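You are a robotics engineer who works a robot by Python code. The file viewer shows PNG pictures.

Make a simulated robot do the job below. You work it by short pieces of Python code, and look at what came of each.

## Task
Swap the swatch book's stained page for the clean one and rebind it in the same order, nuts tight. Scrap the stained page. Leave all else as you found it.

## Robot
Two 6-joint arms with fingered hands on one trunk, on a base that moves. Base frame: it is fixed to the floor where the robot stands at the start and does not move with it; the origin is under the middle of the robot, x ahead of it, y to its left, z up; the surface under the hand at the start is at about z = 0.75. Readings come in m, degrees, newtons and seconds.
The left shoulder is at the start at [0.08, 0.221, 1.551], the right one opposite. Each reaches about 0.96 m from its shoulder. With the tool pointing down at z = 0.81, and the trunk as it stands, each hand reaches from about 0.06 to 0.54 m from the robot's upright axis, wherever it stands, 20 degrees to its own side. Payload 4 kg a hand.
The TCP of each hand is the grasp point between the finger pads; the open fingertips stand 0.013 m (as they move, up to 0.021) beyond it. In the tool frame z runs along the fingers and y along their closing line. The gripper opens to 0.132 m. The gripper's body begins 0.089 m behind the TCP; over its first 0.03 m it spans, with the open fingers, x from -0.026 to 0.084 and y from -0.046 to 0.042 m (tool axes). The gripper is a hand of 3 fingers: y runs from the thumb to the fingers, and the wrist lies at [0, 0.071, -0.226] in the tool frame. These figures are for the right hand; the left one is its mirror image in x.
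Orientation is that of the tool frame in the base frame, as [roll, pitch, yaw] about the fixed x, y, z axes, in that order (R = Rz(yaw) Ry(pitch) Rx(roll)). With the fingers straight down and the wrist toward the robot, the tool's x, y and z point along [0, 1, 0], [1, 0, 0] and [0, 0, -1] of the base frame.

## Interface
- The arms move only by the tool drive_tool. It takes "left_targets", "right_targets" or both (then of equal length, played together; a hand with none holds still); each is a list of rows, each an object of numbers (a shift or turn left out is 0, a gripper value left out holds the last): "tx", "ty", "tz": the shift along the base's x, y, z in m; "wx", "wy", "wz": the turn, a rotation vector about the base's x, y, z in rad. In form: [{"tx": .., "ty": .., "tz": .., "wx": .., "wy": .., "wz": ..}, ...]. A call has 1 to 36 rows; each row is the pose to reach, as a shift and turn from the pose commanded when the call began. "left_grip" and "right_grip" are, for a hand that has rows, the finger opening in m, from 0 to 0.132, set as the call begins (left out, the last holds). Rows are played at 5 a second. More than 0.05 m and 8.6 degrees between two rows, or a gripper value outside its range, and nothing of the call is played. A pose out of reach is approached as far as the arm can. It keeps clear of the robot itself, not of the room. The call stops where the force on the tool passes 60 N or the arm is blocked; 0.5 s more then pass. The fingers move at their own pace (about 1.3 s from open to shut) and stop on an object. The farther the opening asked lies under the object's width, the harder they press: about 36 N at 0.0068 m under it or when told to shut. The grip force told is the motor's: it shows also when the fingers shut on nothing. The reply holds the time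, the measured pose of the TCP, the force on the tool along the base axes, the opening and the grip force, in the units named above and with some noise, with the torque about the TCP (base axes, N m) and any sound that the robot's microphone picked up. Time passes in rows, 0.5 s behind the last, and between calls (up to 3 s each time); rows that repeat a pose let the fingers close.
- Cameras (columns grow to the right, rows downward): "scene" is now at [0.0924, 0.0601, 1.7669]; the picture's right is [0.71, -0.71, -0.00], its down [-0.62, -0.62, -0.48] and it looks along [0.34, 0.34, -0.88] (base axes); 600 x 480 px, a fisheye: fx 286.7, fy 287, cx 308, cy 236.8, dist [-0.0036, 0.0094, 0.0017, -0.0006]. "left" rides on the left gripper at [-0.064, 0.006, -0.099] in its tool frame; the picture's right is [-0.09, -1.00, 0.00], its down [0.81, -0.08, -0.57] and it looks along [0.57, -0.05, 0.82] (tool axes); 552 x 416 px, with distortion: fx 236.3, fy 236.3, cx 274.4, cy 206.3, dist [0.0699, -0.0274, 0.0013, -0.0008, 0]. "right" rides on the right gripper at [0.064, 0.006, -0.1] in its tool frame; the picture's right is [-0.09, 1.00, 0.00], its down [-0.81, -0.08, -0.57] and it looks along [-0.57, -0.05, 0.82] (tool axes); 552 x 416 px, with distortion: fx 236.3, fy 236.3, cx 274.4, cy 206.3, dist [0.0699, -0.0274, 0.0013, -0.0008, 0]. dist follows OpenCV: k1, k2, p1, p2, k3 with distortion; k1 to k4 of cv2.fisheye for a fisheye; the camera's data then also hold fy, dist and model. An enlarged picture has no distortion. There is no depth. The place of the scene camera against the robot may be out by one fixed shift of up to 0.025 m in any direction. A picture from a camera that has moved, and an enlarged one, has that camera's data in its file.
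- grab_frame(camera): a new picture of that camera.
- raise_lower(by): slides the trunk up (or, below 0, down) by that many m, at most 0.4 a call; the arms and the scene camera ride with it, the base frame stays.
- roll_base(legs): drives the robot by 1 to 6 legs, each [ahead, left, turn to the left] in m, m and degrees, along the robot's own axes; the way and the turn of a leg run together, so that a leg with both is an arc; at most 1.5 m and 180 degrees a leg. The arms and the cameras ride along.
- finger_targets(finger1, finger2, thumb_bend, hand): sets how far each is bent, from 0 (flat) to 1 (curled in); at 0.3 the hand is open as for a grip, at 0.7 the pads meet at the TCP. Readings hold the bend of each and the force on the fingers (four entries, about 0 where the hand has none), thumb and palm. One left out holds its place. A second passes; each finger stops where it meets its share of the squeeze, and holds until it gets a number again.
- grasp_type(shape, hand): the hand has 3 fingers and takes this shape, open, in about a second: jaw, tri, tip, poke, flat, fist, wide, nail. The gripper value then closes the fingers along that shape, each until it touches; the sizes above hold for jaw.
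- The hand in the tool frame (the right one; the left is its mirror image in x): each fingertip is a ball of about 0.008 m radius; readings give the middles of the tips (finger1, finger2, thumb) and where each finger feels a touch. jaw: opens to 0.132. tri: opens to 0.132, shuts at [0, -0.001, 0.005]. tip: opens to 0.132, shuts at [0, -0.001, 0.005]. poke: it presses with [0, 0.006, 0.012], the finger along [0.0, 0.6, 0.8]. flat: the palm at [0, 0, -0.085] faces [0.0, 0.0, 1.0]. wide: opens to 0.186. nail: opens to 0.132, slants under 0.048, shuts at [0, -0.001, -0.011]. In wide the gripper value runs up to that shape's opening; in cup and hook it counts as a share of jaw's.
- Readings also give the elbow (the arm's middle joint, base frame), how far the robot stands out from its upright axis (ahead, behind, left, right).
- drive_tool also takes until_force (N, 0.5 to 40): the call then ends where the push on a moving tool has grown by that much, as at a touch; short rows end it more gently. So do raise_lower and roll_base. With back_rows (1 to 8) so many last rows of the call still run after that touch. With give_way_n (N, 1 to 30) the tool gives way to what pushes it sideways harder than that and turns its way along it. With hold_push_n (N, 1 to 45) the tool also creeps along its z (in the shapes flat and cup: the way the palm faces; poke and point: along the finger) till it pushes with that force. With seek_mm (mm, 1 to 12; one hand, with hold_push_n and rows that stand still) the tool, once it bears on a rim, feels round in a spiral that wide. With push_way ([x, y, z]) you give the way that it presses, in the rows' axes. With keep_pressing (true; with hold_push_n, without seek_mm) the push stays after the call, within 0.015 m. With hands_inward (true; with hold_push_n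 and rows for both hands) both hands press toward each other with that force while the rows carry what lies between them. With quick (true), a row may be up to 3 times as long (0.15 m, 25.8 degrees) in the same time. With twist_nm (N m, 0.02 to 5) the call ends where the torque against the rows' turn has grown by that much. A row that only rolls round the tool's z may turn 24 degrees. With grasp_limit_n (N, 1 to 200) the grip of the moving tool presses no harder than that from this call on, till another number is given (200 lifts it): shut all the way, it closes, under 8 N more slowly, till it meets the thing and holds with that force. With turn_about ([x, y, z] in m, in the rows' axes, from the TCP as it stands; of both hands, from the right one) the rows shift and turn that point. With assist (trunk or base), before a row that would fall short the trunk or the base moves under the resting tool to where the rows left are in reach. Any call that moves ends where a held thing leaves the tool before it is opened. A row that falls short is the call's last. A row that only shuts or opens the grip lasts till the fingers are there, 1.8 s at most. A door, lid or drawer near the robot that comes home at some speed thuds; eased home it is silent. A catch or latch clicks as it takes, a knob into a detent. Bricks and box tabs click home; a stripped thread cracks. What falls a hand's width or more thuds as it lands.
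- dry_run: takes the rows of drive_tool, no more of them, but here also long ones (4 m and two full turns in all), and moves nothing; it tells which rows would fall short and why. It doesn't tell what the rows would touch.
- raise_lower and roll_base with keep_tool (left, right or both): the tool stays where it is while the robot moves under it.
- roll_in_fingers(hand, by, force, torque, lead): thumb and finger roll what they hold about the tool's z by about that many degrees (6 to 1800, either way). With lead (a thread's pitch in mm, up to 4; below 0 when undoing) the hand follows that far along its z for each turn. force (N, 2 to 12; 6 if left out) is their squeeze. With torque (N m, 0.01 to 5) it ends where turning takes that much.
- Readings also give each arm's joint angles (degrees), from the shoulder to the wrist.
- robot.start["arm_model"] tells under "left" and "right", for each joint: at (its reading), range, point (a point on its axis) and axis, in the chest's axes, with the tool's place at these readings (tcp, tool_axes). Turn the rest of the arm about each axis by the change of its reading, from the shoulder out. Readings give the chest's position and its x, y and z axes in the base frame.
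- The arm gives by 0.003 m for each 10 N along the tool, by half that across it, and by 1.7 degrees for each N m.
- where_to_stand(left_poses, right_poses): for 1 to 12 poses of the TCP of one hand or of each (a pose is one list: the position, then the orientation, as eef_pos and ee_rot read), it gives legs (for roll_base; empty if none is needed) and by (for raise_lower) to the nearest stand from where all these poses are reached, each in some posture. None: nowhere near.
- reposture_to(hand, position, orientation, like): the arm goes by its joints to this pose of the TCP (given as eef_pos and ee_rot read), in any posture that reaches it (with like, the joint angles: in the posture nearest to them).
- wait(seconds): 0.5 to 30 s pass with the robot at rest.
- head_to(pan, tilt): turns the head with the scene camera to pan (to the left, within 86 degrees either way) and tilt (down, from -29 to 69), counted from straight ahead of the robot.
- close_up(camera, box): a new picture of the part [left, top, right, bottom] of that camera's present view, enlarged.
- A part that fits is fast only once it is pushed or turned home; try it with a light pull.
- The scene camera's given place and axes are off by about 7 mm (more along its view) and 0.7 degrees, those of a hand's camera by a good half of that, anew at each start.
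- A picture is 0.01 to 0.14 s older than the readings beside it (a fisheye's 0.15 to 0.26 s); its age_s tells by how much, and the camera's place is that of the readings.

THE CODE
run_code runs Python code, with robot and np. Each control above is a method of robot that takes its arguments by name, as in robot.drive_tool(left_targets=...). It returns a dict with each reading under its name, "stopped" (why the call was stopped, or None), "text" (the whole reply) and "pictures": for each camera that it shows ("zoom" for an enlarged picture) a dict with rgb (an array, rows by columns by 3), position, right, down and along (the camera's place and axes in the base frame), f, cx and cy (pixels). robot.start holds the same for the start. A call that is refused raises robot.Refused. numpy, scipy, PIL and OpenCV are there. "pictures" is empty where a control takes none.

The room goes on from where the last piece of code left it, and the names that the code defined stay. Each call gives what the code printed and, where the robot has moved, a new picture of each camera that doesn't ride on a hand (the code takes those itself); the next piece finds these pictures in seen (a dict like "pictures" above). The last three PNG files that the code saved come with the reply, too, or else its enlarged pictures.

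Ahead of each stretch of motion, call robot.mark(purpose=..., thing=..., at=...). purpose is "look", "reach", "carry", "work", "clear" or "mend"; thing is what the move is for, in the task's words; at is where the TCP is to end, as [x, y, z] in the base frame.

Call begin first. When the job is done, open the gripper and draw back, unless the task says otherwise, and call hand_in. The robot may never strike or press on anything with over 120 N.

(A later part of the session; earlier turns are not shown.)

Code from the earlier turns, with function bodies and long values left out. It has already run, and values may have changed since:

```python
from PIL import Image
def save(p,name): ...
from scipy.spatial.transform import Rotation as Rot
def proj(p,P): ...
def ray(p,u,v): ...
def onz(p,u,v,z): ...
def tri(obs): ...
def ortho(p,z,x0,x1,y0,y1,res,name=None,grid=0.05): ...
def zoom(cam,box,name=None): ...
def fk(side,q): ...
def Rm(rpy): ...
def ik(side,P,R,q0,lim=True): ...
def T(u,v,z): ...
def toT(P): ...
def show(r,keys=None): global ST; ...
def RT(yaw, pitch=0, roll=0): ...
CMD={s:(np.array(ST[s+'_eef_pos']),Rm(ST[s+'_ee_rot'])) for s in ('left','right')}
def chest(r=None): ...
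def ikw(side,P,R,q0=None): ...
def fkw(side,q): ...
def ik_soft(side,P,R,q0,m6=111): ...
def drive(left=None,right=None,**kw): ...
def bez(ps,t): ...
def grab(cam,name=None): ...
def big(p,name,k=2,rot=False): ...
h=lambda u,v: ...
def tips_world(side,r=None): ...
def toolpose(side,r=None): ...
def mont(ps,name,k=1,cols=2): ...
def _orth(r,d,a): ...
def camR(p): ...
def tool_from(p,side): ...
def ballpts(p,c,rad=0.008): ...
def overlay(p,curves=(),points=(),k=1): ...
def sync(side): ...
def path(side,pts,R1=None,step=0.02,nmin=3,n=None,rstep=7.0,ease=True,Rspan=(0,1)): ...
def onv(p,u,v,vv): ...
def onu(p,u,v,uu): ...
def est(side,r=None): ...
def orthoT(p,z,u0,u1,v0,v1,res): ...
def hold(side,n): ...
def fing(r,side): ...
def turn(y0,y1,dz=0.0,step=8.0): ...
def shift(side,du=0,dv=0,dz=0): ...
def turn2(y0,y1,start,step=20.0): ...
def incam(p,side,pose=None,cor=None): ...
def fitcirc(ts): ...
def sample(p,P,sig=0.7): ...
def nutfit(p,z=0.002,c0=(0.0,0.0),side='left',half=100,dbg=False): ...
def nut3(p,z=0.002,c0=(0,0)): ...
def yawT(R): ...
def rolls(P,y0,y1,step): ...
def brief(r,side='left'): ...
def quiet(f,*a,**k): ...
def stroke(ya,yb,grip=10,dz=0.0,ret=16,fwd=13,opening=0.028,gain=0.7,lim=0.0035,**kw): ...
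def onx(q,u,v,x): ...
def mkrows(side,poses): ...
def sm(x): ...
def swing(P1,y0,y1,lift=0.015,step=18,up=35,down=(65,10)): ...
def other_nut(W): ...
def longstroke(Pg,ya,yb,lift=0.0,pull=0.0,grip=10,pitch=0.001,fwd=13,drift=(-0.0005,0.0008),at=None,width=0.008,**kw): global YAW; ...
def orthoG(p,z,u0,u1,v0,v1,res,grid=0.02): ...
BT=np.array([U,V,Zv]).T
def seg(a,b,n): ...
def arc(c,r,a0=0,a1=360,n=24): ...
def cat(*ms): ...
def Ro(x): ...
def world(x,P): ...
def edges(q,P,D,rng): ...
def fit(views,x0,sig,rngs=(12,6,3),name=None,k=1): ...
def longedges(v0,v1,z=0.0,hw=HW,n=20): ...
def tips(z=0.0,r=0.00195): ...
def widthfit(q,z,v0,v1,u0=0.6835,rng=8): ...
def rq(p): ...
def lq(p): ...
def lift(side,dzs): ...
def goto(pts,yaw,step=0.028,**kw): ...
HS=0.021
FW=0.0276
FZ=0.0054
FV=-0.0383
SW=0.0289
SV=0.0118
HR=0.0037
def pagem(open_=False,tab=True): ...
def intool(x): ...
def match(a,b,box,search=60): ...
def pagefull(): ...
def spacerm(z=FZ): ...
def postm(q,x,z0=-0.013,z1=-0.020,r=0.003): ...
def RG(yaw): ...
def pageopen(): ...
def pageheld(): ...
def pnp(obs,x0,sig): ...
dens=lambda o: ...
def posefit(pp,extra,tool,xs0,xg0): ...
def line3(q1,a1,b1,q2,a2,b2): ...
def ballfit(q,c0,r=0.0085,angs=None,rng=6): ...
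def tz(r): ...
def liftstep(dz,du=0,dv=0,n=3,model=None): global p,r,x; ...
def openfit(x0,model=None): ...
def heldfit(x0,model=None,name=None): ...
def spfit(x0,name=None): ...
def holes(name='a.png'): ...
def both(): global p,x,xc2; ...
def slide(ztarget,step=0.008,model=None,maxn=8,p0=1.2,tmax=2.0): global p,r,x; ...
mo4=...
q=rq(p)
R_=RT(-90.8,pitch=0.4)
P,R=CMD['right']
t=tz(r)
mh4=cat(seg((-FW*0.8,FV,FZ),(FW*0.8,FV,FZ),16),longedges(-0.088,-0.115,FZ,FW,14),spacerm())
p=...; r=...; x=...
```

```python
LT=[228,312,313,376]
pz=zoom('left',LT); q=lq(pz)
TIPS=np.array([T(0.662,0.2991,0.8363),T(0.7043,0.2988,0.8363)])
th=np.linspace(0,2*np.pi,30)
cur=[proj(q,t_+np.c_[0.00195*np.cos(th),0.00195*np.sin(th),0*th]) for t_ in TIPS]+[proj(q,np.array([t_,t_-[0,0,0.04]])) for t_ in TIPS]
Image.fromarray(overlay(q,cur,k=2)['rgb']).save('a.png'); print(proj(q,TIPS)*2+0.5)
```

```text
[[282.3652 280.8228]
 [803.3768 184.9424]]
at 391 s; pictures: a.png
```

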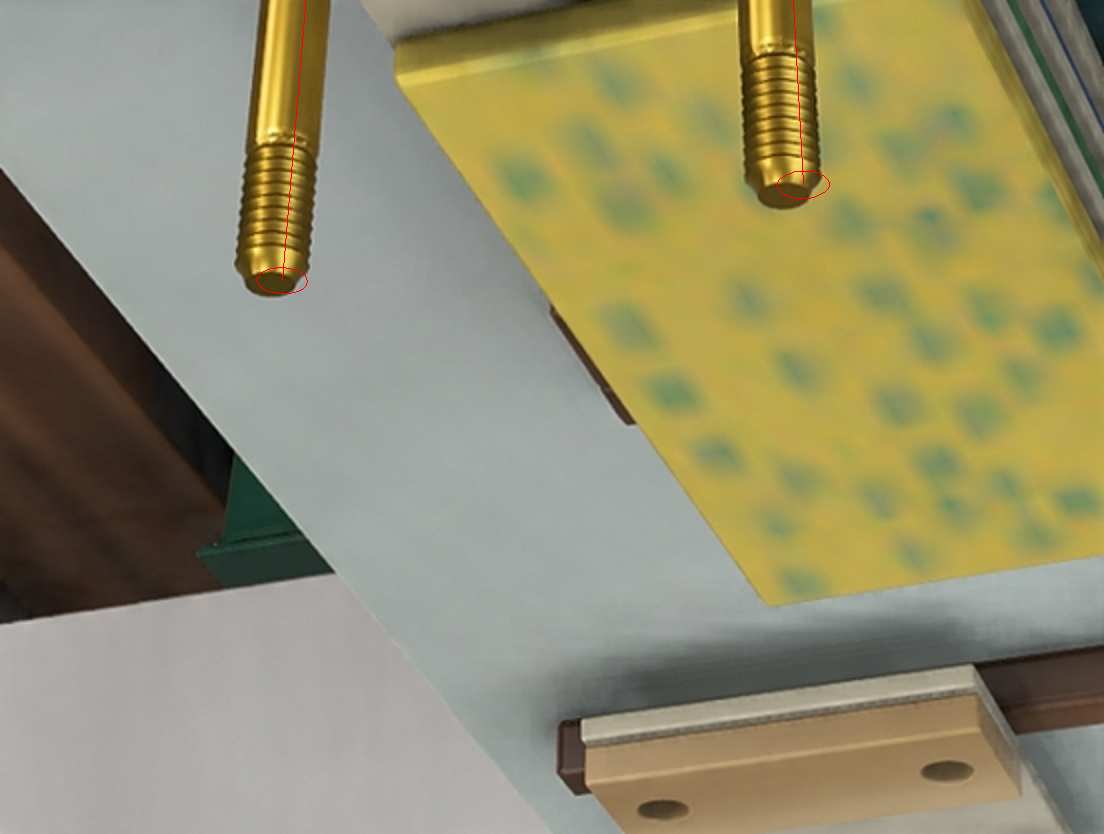

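```python
obs_t=[onz(q,*h(*uv),0.8363) for uv in ((270,283),(783,196))]; print([toT(o_) for o_ in obs_t])
mid=TIPS.mean(0); rd=(mid-q['position']); rd/=np.linalg.norm(rd)
om=np.mean(obs_t,0); dd=om-q['position']; dd/=np.linalg.norm(dd); pm=q['position']+dd*((mid-q['position'])@dd)
LSH=mid-pm; print('left shift',BT.T@LSH*1e3)
def lq2(p):
    q=lq(p); q['position']=q['position']+LSH; return q
q2=lq2(pz); TL=np.array([toT(onz(q2,*h(*uv),0.8363)) for uv in ((270,283),(783,196))]); YAWL=np.degrees(np.arctan2(*(TL[1]-TL[0])[[1,0]])); print(TL,YAWL)
HT=intool(x); R_=RT(-90.75,pitch=0.6)
hole=T(0.6830,0.2973,0.8455); P1=toT(hole-R_@HT); print(P1)
pr_=path('right',[(0.83,0.237,0.852),(P1[0],P1[1],0.860),tuple(P1)],R1=R_,step=0.020)
r=drive(right=pr_+[pr_[-1]]); print(tz(r))
x0=x.copy(); x0[:3]=toT(hole); x,p=heldfit(x0,mh4,'b.png')
LT2=[225,300,318,370]; pl=zoom('left',LT2); big(pl,'a.png')
```

```text
[array([0.661 , 0.2991, 0.8363]), array([0.7024, 0.2978, 0.8363])]
left shift [ 1.2    -0.2357 -0.4025]
[[0.6625 0.2996 0.8363]
 [0.7038 0.2983 0.8363]] -1.7868362727591642
[0.6829 0.2387 0.8472]
t 394.9 stopped: None
R T [0.681  0.2396 0.8473] rot [179.6, -0.3, -81.1] F [-0.2, -0.7, -0.3] M [0.01, 0.0, 0.0] w 0.0542 gf 6.4 q [-50.7, 22.5, 0.0, 96.4, -30.5, -91.9, -136.3]
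[0.0, 0.2, -0.6]
  fit [ 0.683   0.2972  0.8459  1.3909 -0.1651 -0.4681] n 103 med 0.22 px inl 0.98 in tool [-58.4089   0.6511   1.2899]
at 395 s; pictures: scene, b.png, a.png
```

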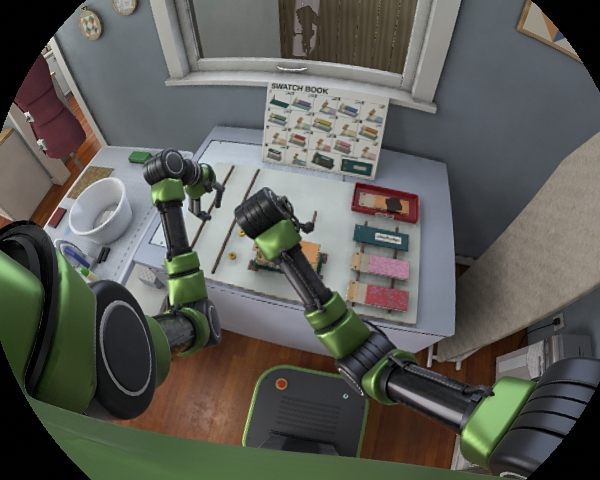

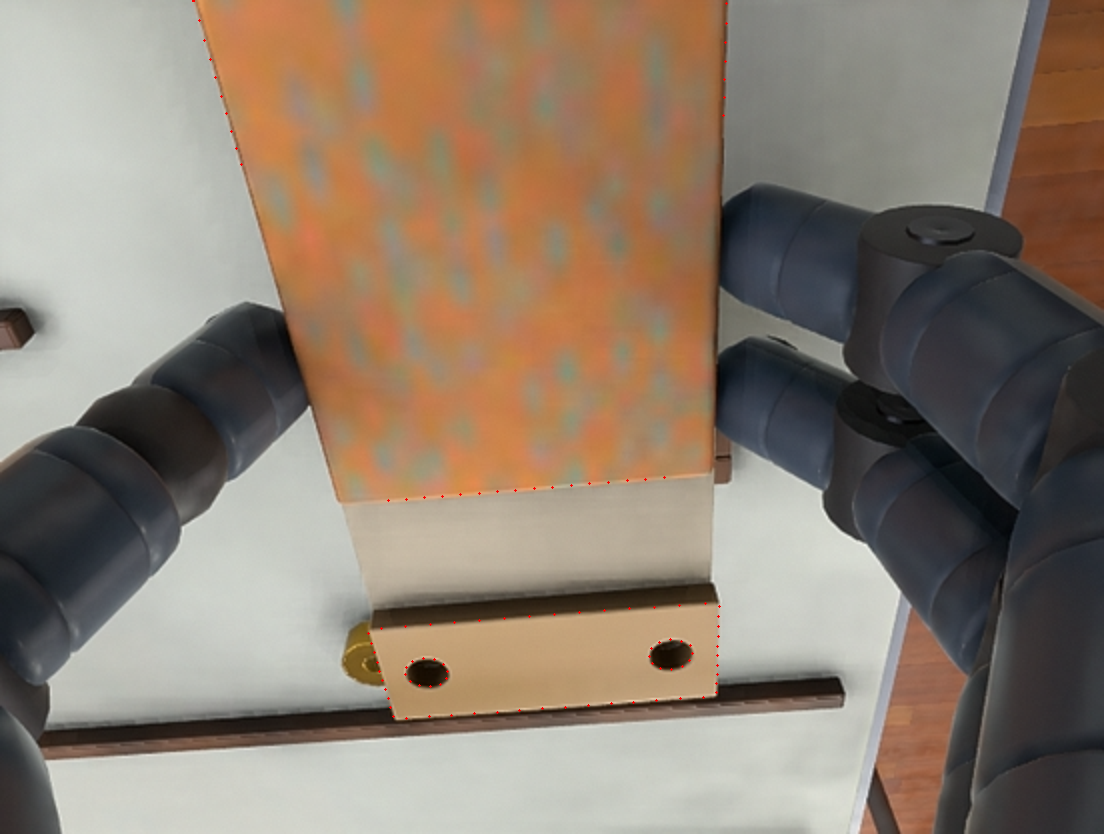

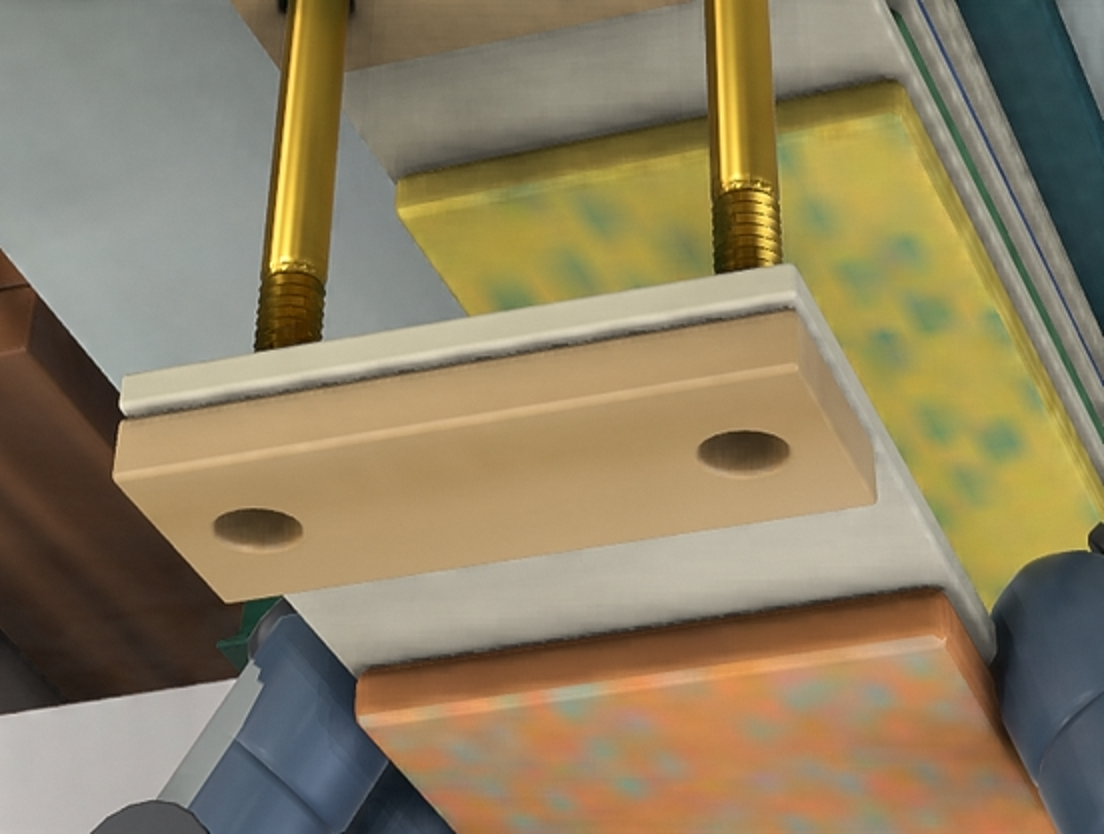

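```python
mL=cat(seg((-SW*0.9,-SV,FZ),(SW*0.9,-SV,FZ),14),seg((-SW,-SV*0.8,FZ),(-SW,SV*0.8,FZ),8),arc((-HS,0,FZ),HR,n=20),arc((HS,0,FZ),HR,n=20))
def align(zt=FZ,modelL=None,name='a.png',xl0=None):
    """offset of the held part's holes from the post tips, from both hand cameras"""
    pl=zoom('left',LT2); ql=lq2(pl); Pm=0.5*(CMD['right'][0]+np.array(r['right_eef_pos']))
    x0=x.copy(); x0[:3]+=toT(Pm-CMD['right'][0])+[0,0.0017,-0.0021]
    if xl0 is not None: x0=xl0
    xl,i=fit([(ql,modelL or mL)],x0,[.004,.004,.001,0.3,0.5,3],rngs=(16,8,4,2),name=name,k=2)
    qr=incam(p,'right',(Pm,CMD['right'][1])); xr_=x.copy(); xr_[:3]+=toT(Pm-CMD['right'][0]); H=[]
    for s_ in (-1,1):
        Q=np.array([[s_*HS,0,zt]]); X,e=tri([(ql,*proj(ql,world(xl,Q))[0]),(qr,*proj(qr,world(xr_,Q))[0])]); X=toT(X)
        uv=proj(ql,world(xl,Q))[0]; H.append(X); H.append(toT(onz(ql,*uv,X[2])))
    zm=(H[0][2]+H[2][2])/2; A=np.array([H[1],H[3]])
    off=TL.mean(0)[:2]-A.mean(0)[:2]; yw=np.degrees(np.arctan2(*(A[1]-A[0])[[1,0]]))
    print('left fit',xl,i); print('holes tri',H[0],H[2],'left-ray',A.round(4).tolist()); print('tips - holes mm',(off*1e3).round(2),'yaw holes %.2f (left-only %.2f, right %.2f)'%(yw,xl[5],x[5]),'top z %.4f'%zm)
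    return off,yw,zm
off,yw,zm=align()
```

```text
left fit [ 0.6819  0.299   0.8413  1.3319 -0.8876 -0.4208] n 62 med 0.20 px inl 1.00
holes tri [0.6613 0.3014 0.8479] [0.7038 0.3012 0.8484] left-ray [[0.6622, 0.3018, 0.8479], [0.7036, 0.3012, 0.8484]]
tips - holes mm [ 0.27 -2.55] yaw holes -0.80 (left-only -0.42, right -0.47) top z 0.8481
at 395 s; pictures: a.png
```

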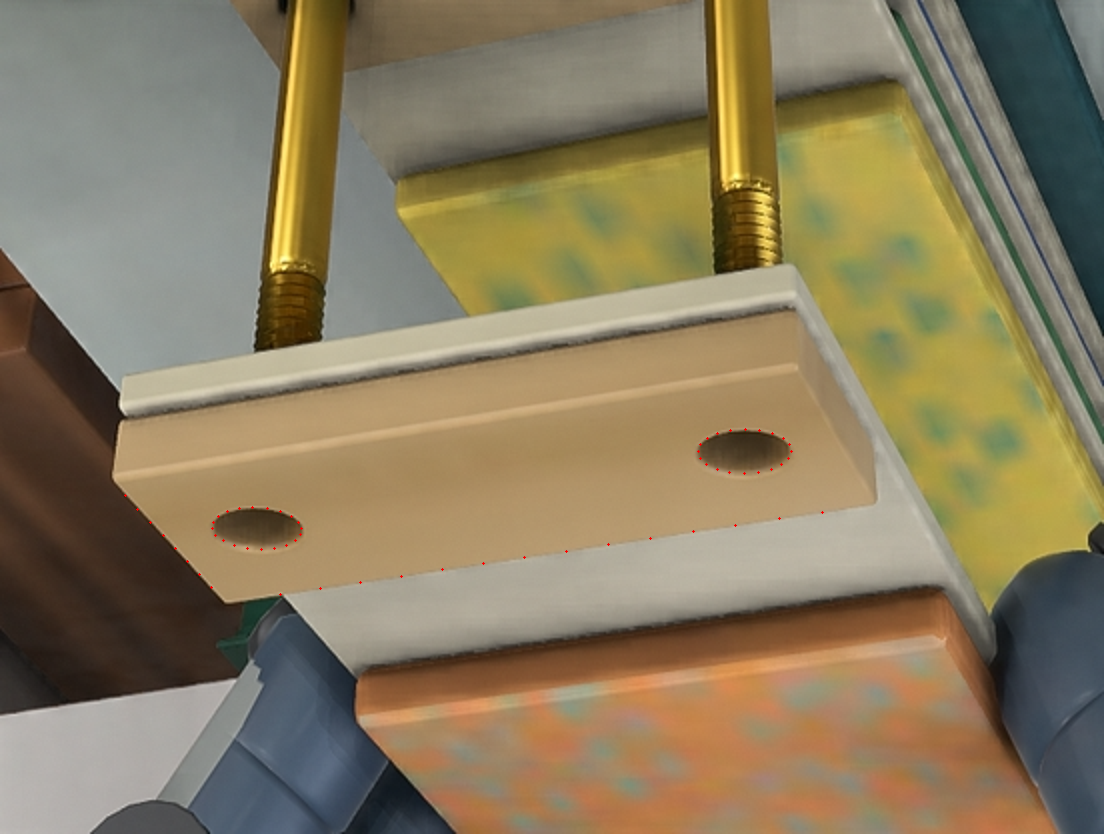

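```python
tl2=[(270,283),(783,196)]
for Pm,far,near in (((0.6829,0.255,0.8043),(377,781),(697,763)),((0.683,0.2425,0.8074),(403,814),(700,799)),((0.683,0.2415,0.807),(402,822),(696,808)),((0.6824,0.2553,0.8342),(405,604),(668,587)),((0.6829,0.2554,0.8128),(389,721),(692,703))):
    qr=incam(p,'right',(T(*Pm),RG(-90.6)))
    print(Pm,[toT(tri([(q2,*h(*a)),(qr,*h(*b))])[0]) for a,b in zip(tl2,(near,far))])
pr_,Rr=tool_from(p,'right'); print(toT(pr_), Rot.from_matrix(Rr@CMD['right'][1].T).as_rotvec(degrees=True)@BT, Rot.from_matrix(Rm(r['right_ee_rot'])@CMD['right'][1].T).as_rotvec(degrees=True)@BT, Rot.from_matrix(Rm([179.4,-0.25,-80.6])@RG(-90.6).T).as_rotvec(degrees=True)@BT)
```

```text
(0.6829, 0.255, 0.8043) [array([0.6626, 0.3003, 0.8368]), array([0.7049, 0.2993, 0.837 ])]
(0.683, 0.2425, 0.8074) [array([0.6623, 0.3007, 0.8372]), array([0.7046, 0.3   , 0.8373])]
(0.683, 0.2415, 0.807) [array([0.6627, 0.3012, 0.8374]), array([0.7048, 0.3002, 0.8374])]
(0.6824, 0.2553, 0.8342) [array([0.6618, 0.2992, 0.8362]), array([0.7041, 0.2983, 0.8364])]
(0.6829, 0.2554, 0.8128) [array([0.6621, 0.2997, 0.8365]), array([0.7045, 0.2989, 0.8367])]
[0.6807 0.2395 0.8466] [-0.2841 -0.1681 -0.2748] [-0.2953 -0.1952 -0.3495] [-0.2437 -0.0974  0.0002]
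at 395 s; pictures: none, as the robot has not moved
```

```python
TL0=TL.copy(); TL=TL0+np.array([0.0003,0.0009,0])
def nudge(du,dv,dz,dyaw=0,n=3,hold_=0):
    global r,x,p
    P,R=CMD['right']; H=BT@x[:3]; Q=Rot.from_euler('z',dyaw,degrees=True).as_matrix(); P1=H+Q@(P-H)+T(du,dv,dz)
    ps=[(P+(P1-P)*f,Rot.from_euler('z',dyaw*f,degrees=True).as_matrix()@R) for f in list(np.arange(1,n+1)/n)+[1]*hold_]
    r=quiet(drive,right=ps); print(r['stopped'],'cmd',toT(CMD['right'][0]),'read',toT(r['right_eef_pos']),'F',(BT.T@np.array(r['right_mean force'] or r['right_wrist_force'])).round(2),tz(r))
    x0=x.copy(); x0[:3]+=[du,dv,dz]; x0[5]+=dyaw; x,p=heldfit(x0,MH)
MH=mh4
nudge(0.0,-0.0013,-0.0022,-0.7); off,yw,zm=align()
```

```text
Traceback (most recent call last):
  File "code160", line 9, in <module>
    nudge(0.0,-0.0013,-0.0022,-0.7); off,yw,zm=align()
    ~~~~~^^^^^^^^^^^^^^^^^^^^^^^^^^
  File "code160", line 6, in nudge
    r=quiet(drive,right=ps); print(r['stopped'],'cmd',toT(CMD['right'][0]),'read',toT(r['right_eef_pos']),'F',(BT.T@np.array(r['right_mean force'] or r['right_wrist_force'])).round(2),tz(r))
                                                                                                                             ~^^^^^^^^^^^^^^^^^^^^
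KeyError: 'right_mean force'
at 396 s; pictures: scene
```

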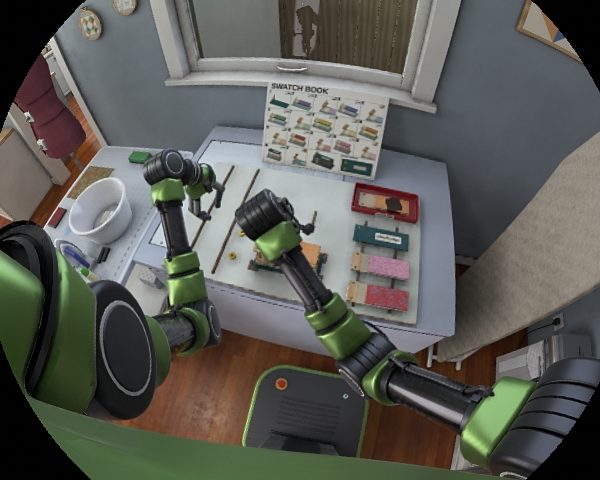

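```python
def nudge(du,dv,dz,dyaw=0,n=3,hold_=0):
    global r,x,p
    P,R=CMD['right']; H=BT@x[:3]; Q=Rot.from_euler('z',dyaw,degrees=True).as_matrix(); P1=H+Q@(P-H)+T(du,dv,dz)
    ps=[(P+(P1-P)*f,Rot.from_euler('z',dyaw*f,degrees=True).as_matrix()@R) for f in list(np.arange(1,n+1)/n)+[1]*hold_]
    r=quiet(drive,right=ps); print(r['stopped'],'cmd',toT(CMD['right'][0]),'read',toT(r['right_eef_pos']),'F',(BT.T@np.array(r.get('right_mean force') or r['right_wrist_force'])).round(2),tz(r))
    x0=x.copy(); x0[:3]+=[du,dv,dz]; x0[5]+=dyaw; x,p=heldfit(x0,MH)
print(toT(CMD['right'][0]),toT(r['right_eef_pos']),r['right_ee_rot'])
x0=x.copy(); x0[:3]+=[0,-0.0013,-0.0022]; x0[5]-=0.7; x,p=heldfit(x0,MH); off,yw,zm=align()
```

```text
[0.6822 0.2375 0.845 ] [0.6818 0.2375 0.8438] [179.3, -0.3, -81.6]
  fit [ 0.683   0.2958  0.8438  1.4725 -0.18   -1.1511] n 103 med 0.21 px inl 0.99 in tool [-58.3179   0.6694   1.1875]
left fit [ 0.6855  0.2952  0.8414  1.4023 -0.034  -1.4437] n 27 med 0.66 px inl 0.52
holes tri [0.6632 0.2962 0.8476] [0.7055 0.2962 0.8476] left-ray [[0.6651, 0.297, 0.8476], [0.7068, 0.2959, 0.8476]]
tips - holes mm [-2.52  3.39] yaw holes -1.53 (left-only -1.44, right -1.15) top z 0.8476
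at 396 s; pictures: a.png
```

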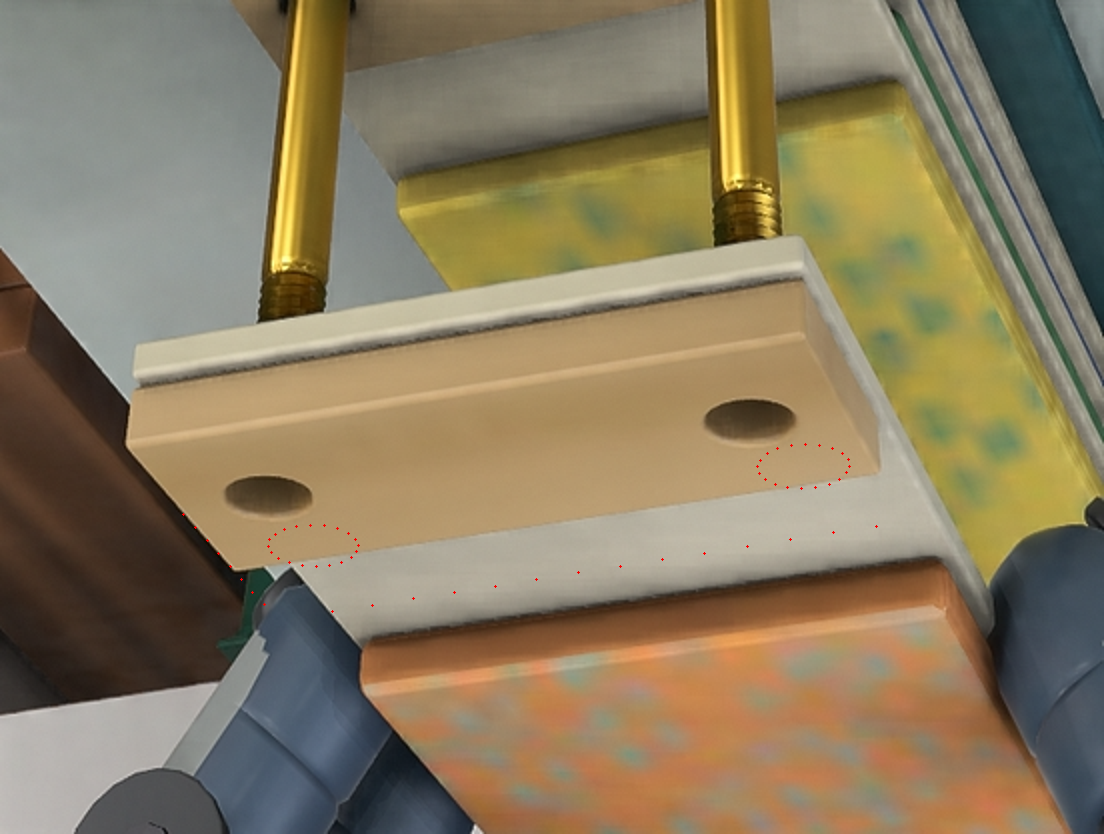

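```python
def coarse(q,x0,zt,rng=45):
    g=q['rgb'].astype(float).mean(2); th=np.linspace(0,2*np.pi,16,endpoint=False)
    ring=lambda rr:np.concatenate([proj(q,world(x0,np.c_[s_*HS+rr*np.cos(th),rr*np.sin(th),np.full(16,zt)])) for s_ in (-1,1)])
    a,b=ring(HR*0.7),ring(HR*1.4); best=(-1e9,0,0); H_,W_=g.shape
    for dx in range(-rng,rng+1,2):
        for dy in range(-rng,rng+1,2):
            f=lambda c:g[np.clip(np.round(c[:,1]+dy).astype(int),0,H_-1),np.clip(np.round(c[:,0]+dx).astype(int),0,W_-1)]
            sc=np.mean(np.clip(f(b)-f(a),-40,25))
            if sc>best[0]: best=(sc,dx,dy)
    C=world(x0,np.array([[0,0,zt]]))[0]; uv=proj(q,C)[0]; d=ray(q,uv[0]+best[1],uv[1]+best[2]); C2=q['position']+d*np.linalg.norm(C-q['position'])
    x1=x0.copy(); x1[:3]+=toT(C2-C); return x1,best
def align(zt=FZ,modelL=None,name='a.png'):
    """offset of the held part's holes from the post tips, from both hand cameras"""
    pl=zoom('left',LT2); ql=lq2(pl); Pm=0.5*(CMD['right'][0]+np.array(r['right_eef_pos']))
    x0=x.copy(); x0[:3]+=toT(Pm-CMD['right'][0])+[0,0.003,-0.0035]; x0,b=coarse(ql,x0,zt)
    xl,i=fit([(ql,modelL or mL)],x0,[.004,.004,.001,0.3,0.5,3],rngs=(6,4,2),name=name,k=2)
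    qr=incam(p,'right',(Pm,CMD['right'][1])); xr_=x.copy(); xr_[:3]+=toT(Pm-CMD['right'][0]); H=[]
    for s_ in (-1,1):
        Q=np.array([[s_*HS,0,zt]]); X,e=tri([(ql,*proj(ql,world(xl,Q))[0]),(qr,*proj(qr,world(xr_,Q))[0])]); X=toT(X)
        uv=proj(ql,world(xl,Q))[0]; H.append(X); H.append(toT(onz(ql,*uv,X[2])))
    zm=(H[0][2]+H[2][2])/2; A=np.array([H[1],H[3]])
    off=TL.mean(0)[:2]-A.mean(0)[:2]; yw=np.degrees(np.arctan2(*(A[1]-A[0])[[1,0]]))
    print('left fit',i,b,'holes tri',H[0],H[2]); print('tips - holes mm',(off*1e3).round(2),'yaw holes %.2f (left-only %.2f, right %.2f)'%(yw,xl[5],x[5]),'top z %.4f'%zm)
    return off,yw,zm
off,yw,zm=align()
```

```text
left fit n 62 med 0.19 px inl 0.98 (np.float64(25.0), 1, -5) holes tri [0.6618 0.3004 0.8448] [0.7043 0.2996 0.8453]
tips - holes mm [ 0.42 -0.36] yaw holes -1.22 (left-only -1.29, right -1.15) top z 0.8451
at 396 s; pictures: a.png
```

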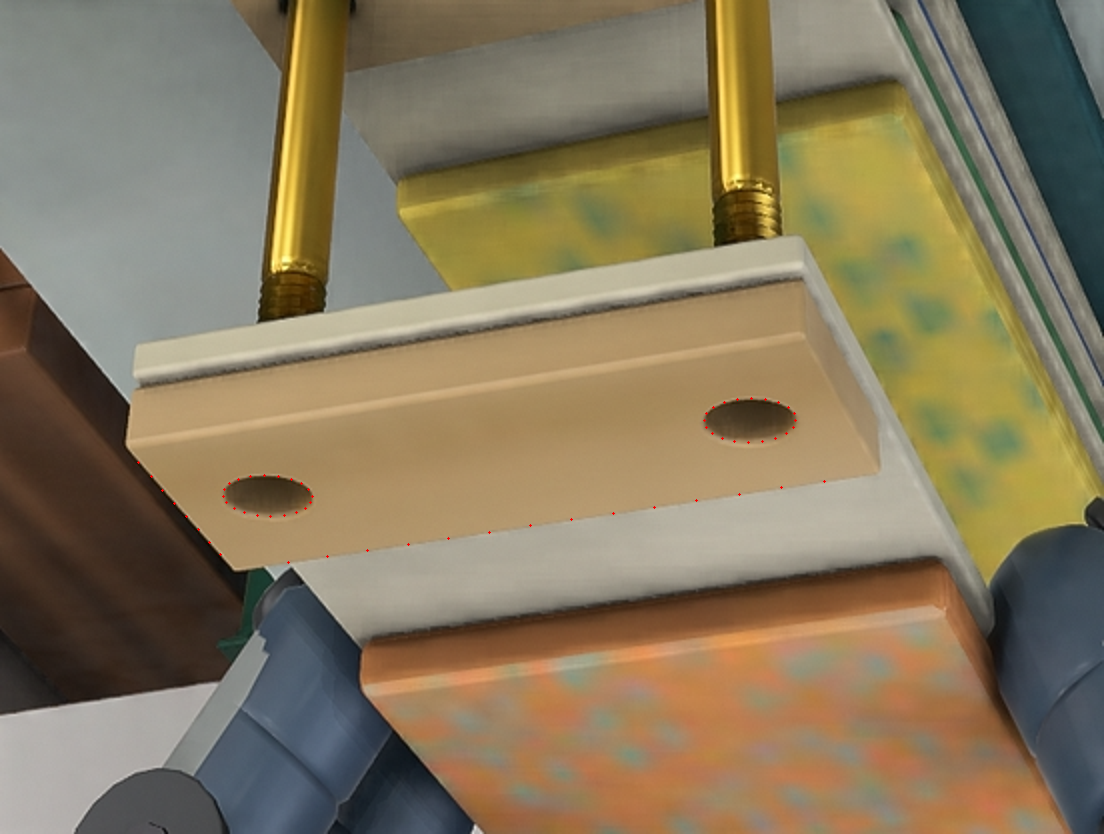

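```python
nudge(0.0003,-0.0004,-0.0035); pit=x[3]
if pit<2.6:
    nudge(0,0,-0.0055,hold_=2)
pl=zoom('left',LT2); big(pl,'a.png'); big(p,'b.png')
```

```text
None cmd [0.6825 0.2371 0.8415] read [0.6821 0.2383 0.8421] F [-0.94 -0.14 -0.7 ] [0.8, 0.0, -0.2]
  fit [ 0.6831  0.2955  0.8407  1.8988 -0.1707 -1.0032] n 103 med 0.22 px inl 0.96 in tool [-58.4867   0.8692   0.7641]
None cmd [0.6825 0.2371 0.836 ] read [0.6842 0.2383 0.8363] F [-0.1   0.27  0.21] [0.8, 0.1, 0.2]
  fit [ 0.6828  0.2957  0.8397  6.1002 -0.3412 -0.7367] n 103 med 0.17 px inl 0.94 in tool [-58.5929   1.2507  -3.6877]
at 398 s; pictures: scene, a.png, b.png
```

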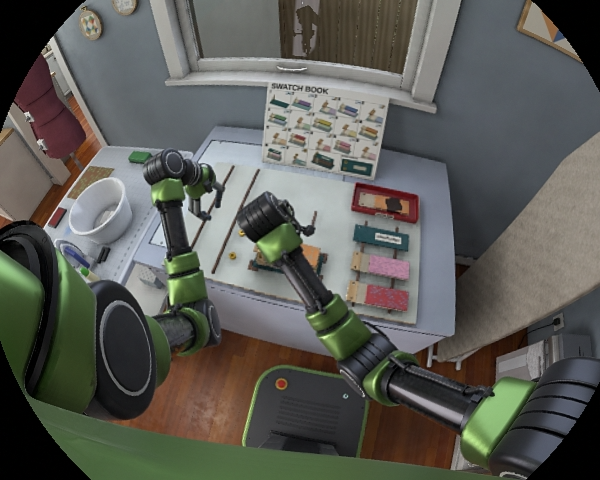

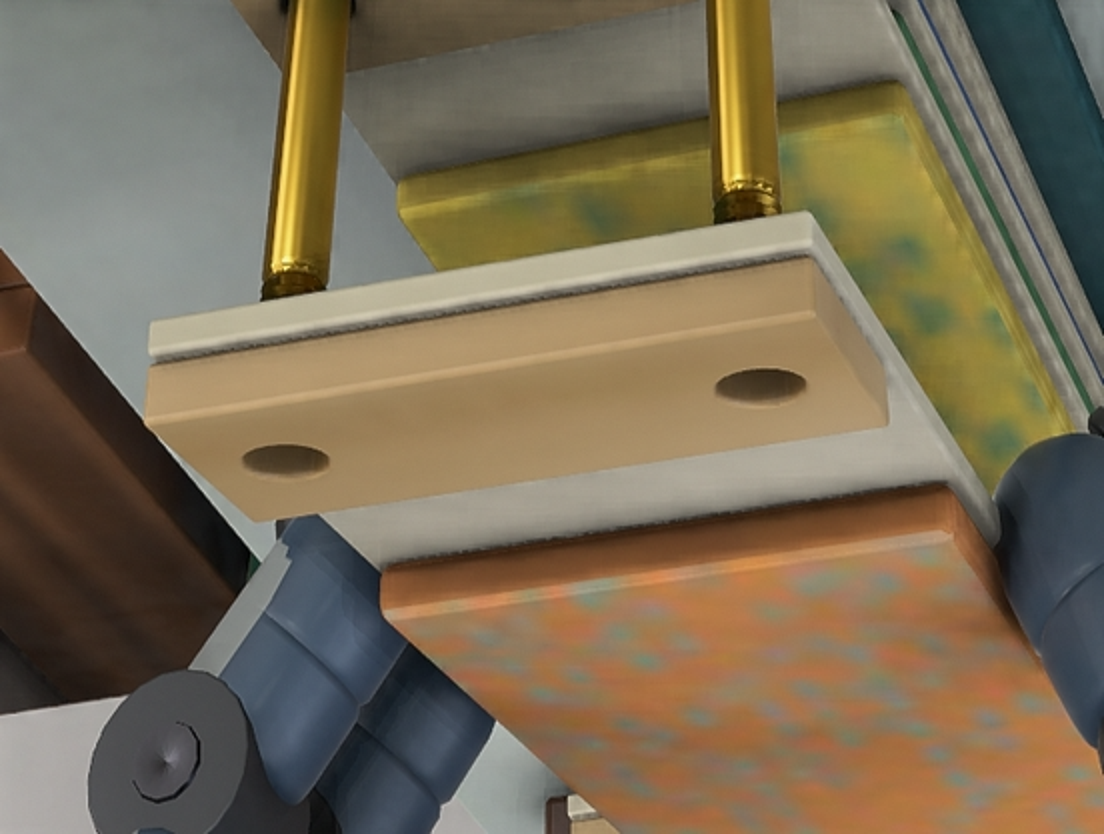

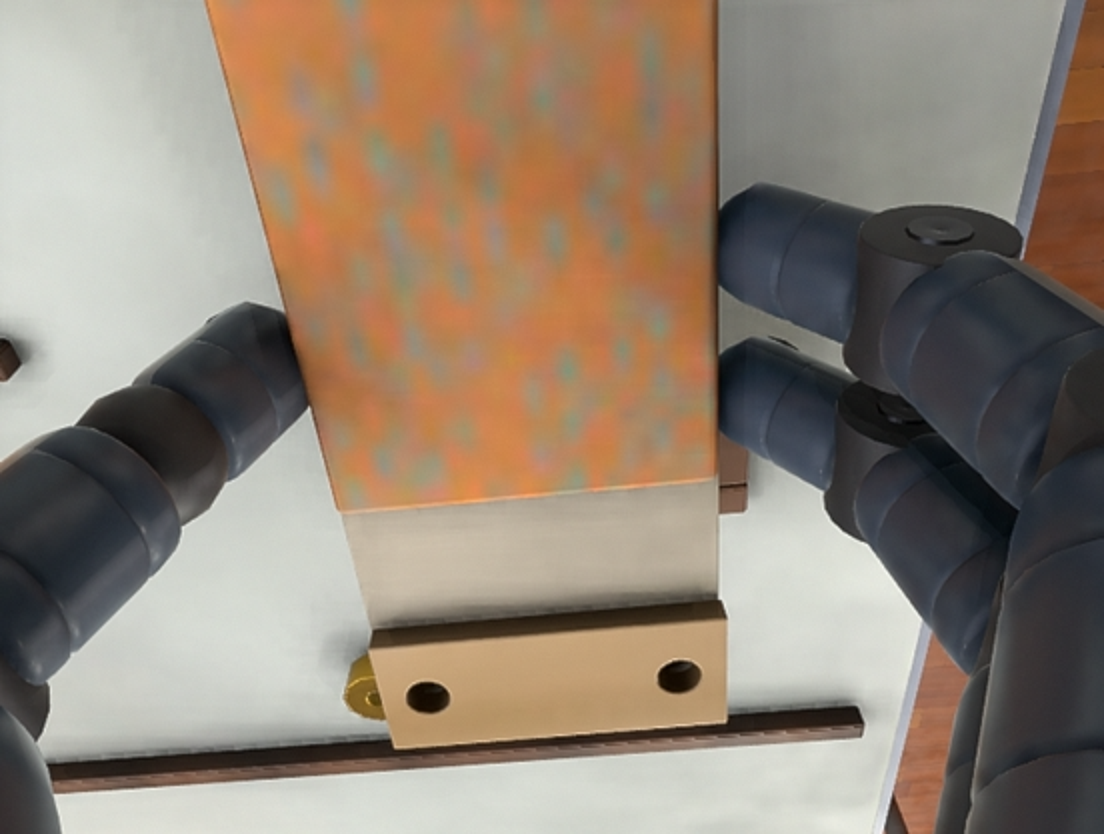

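```python
off,yw,zm=align()
ql=lq2(zoom('left',LT2)); print(proj(ql,TIPS)*2+0.5)
```

```text
left fit n 62 med 0.22 px inl 0.98 (np.float64(24.072916666666668), -1, -1) holes tri [0.6627 0.2998 0.8419] [0.7051 0.2993 0.8425]
tips - holes mm [-0.54  0.1 ] yaw holes -0.95 (left-only -0.77, right -0.74) top z 0.8422
[[280.4958 402.0948]
 [755.4062 314.8073]]
at 399 s; pictures: a.png
```

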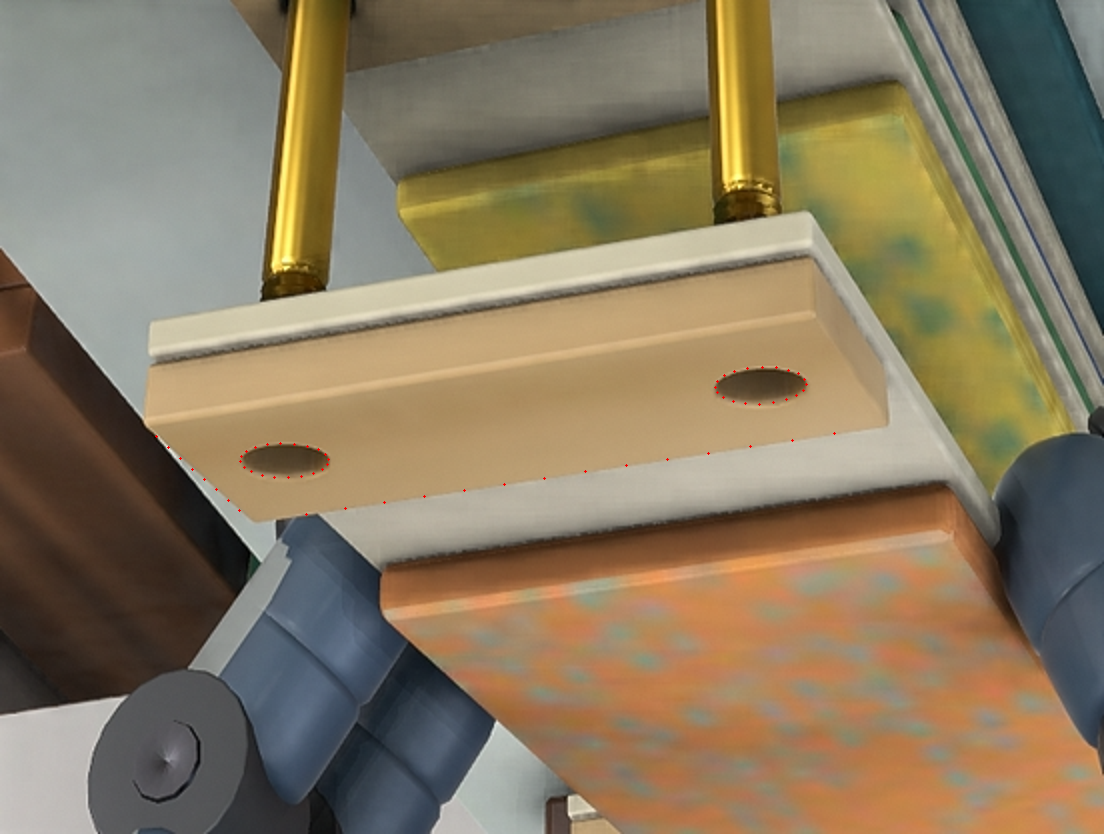

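```python
nudge(-0.0010,-0.0006,0.0005,n=2,hold_=2)
pl=zoom('left',LT2); big(pl,'a.png'); big(p,'b.png')
```

```text
None cmd [0.6815 0.2365 0.8365] read [0.6815 0.2364 0.8365] F [1.2  2.02 0.15] [0.5, -0.4, -0.3]
  fit [ 0.6825  0.2953  0.8398  5.6955 -0.3388 -1.2899] n 103 med 0.21 px inl 0.94 in tool [-58.869    0.5017  -3.2906]
at 400 s; pictures: scene, a.png, b.png
```

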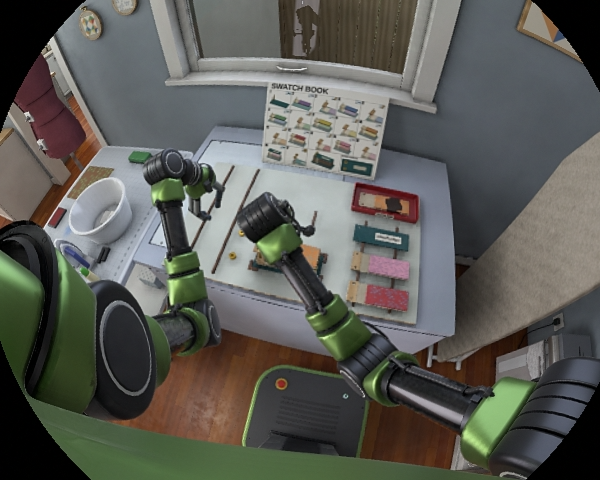

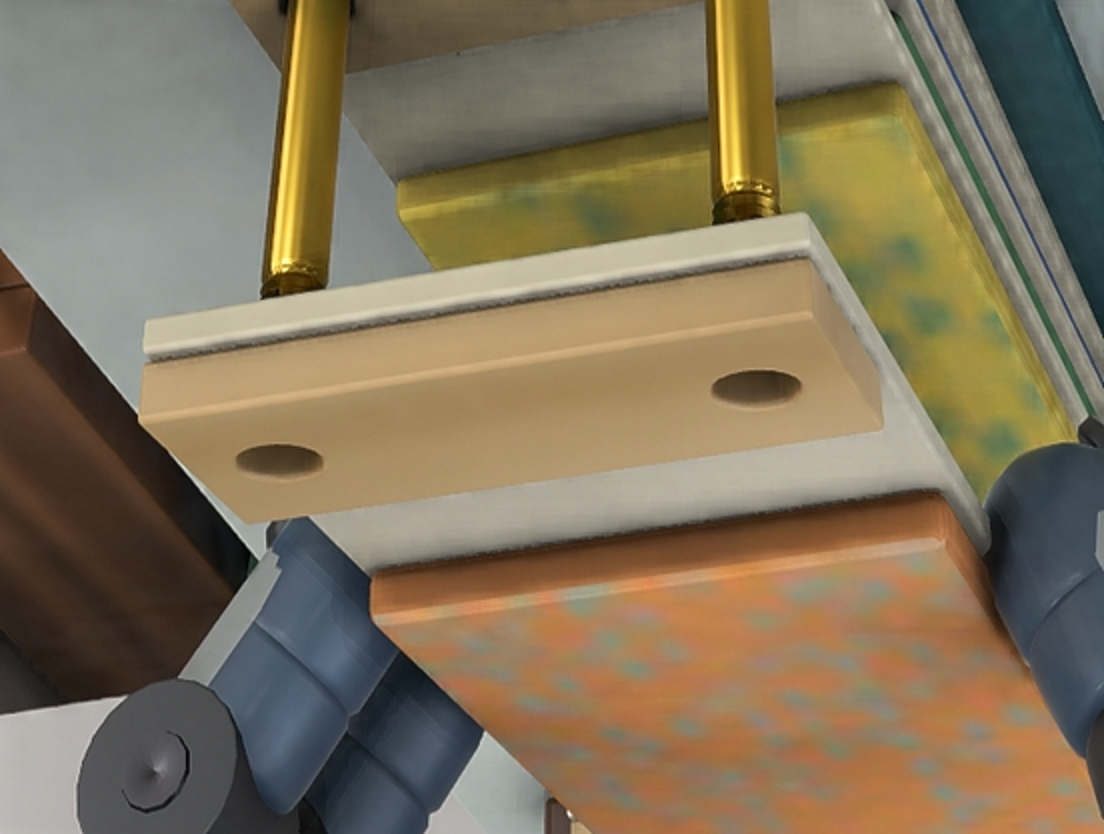

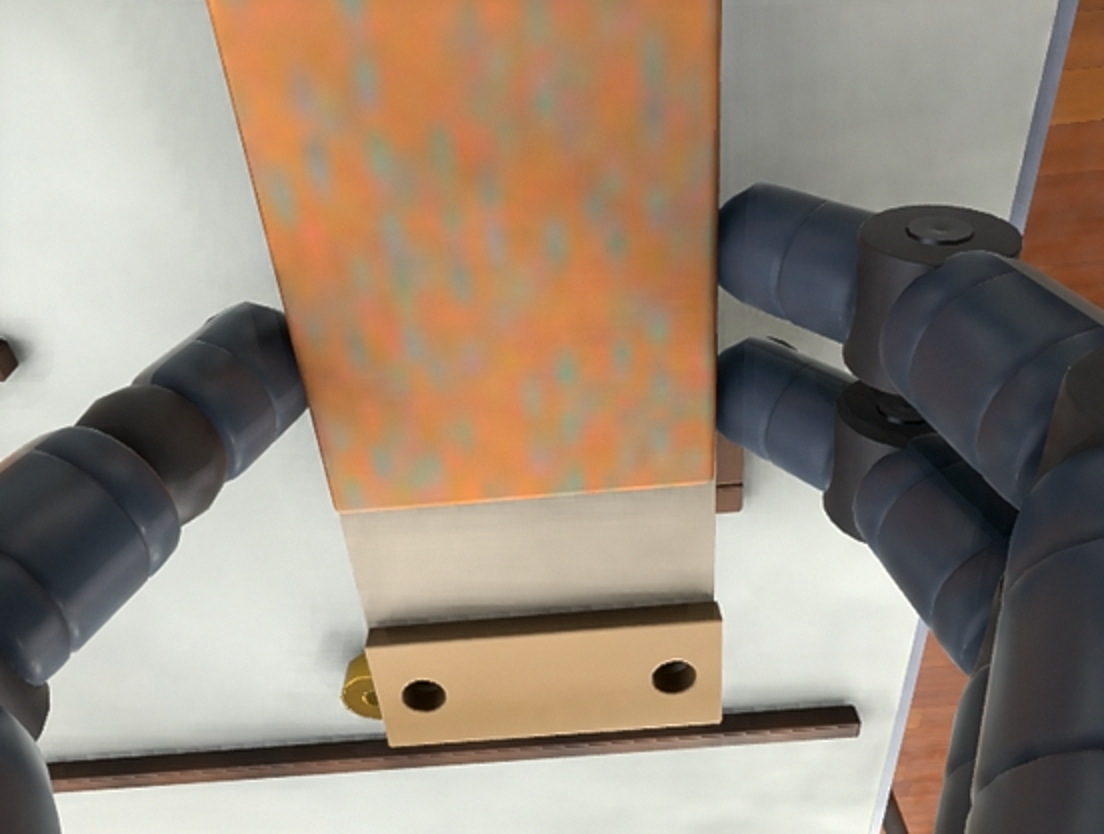

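```python
nudge(0.0011,0.0021,0.0,n=3,hold_=2)
pl=zoom('left',LT2); big(pl,'a.png'); big(p,'b.png')
```

```text
None cmd [0.6826 0.2386 0.8365] read [0.6836 0.2383 0.8354] F [-0.13 -0.08 -1.08] [0.7, 0.2, 0.6]
  fit [ 0.6831  0.297   0.8363  2.3647 -0.1422 -0.8517] n 103 med 0.18 px inl 0.96 in tool [-58.4271   1.0354   0.2225]
at 402 s; pictures: scene, a.png, b.png
```

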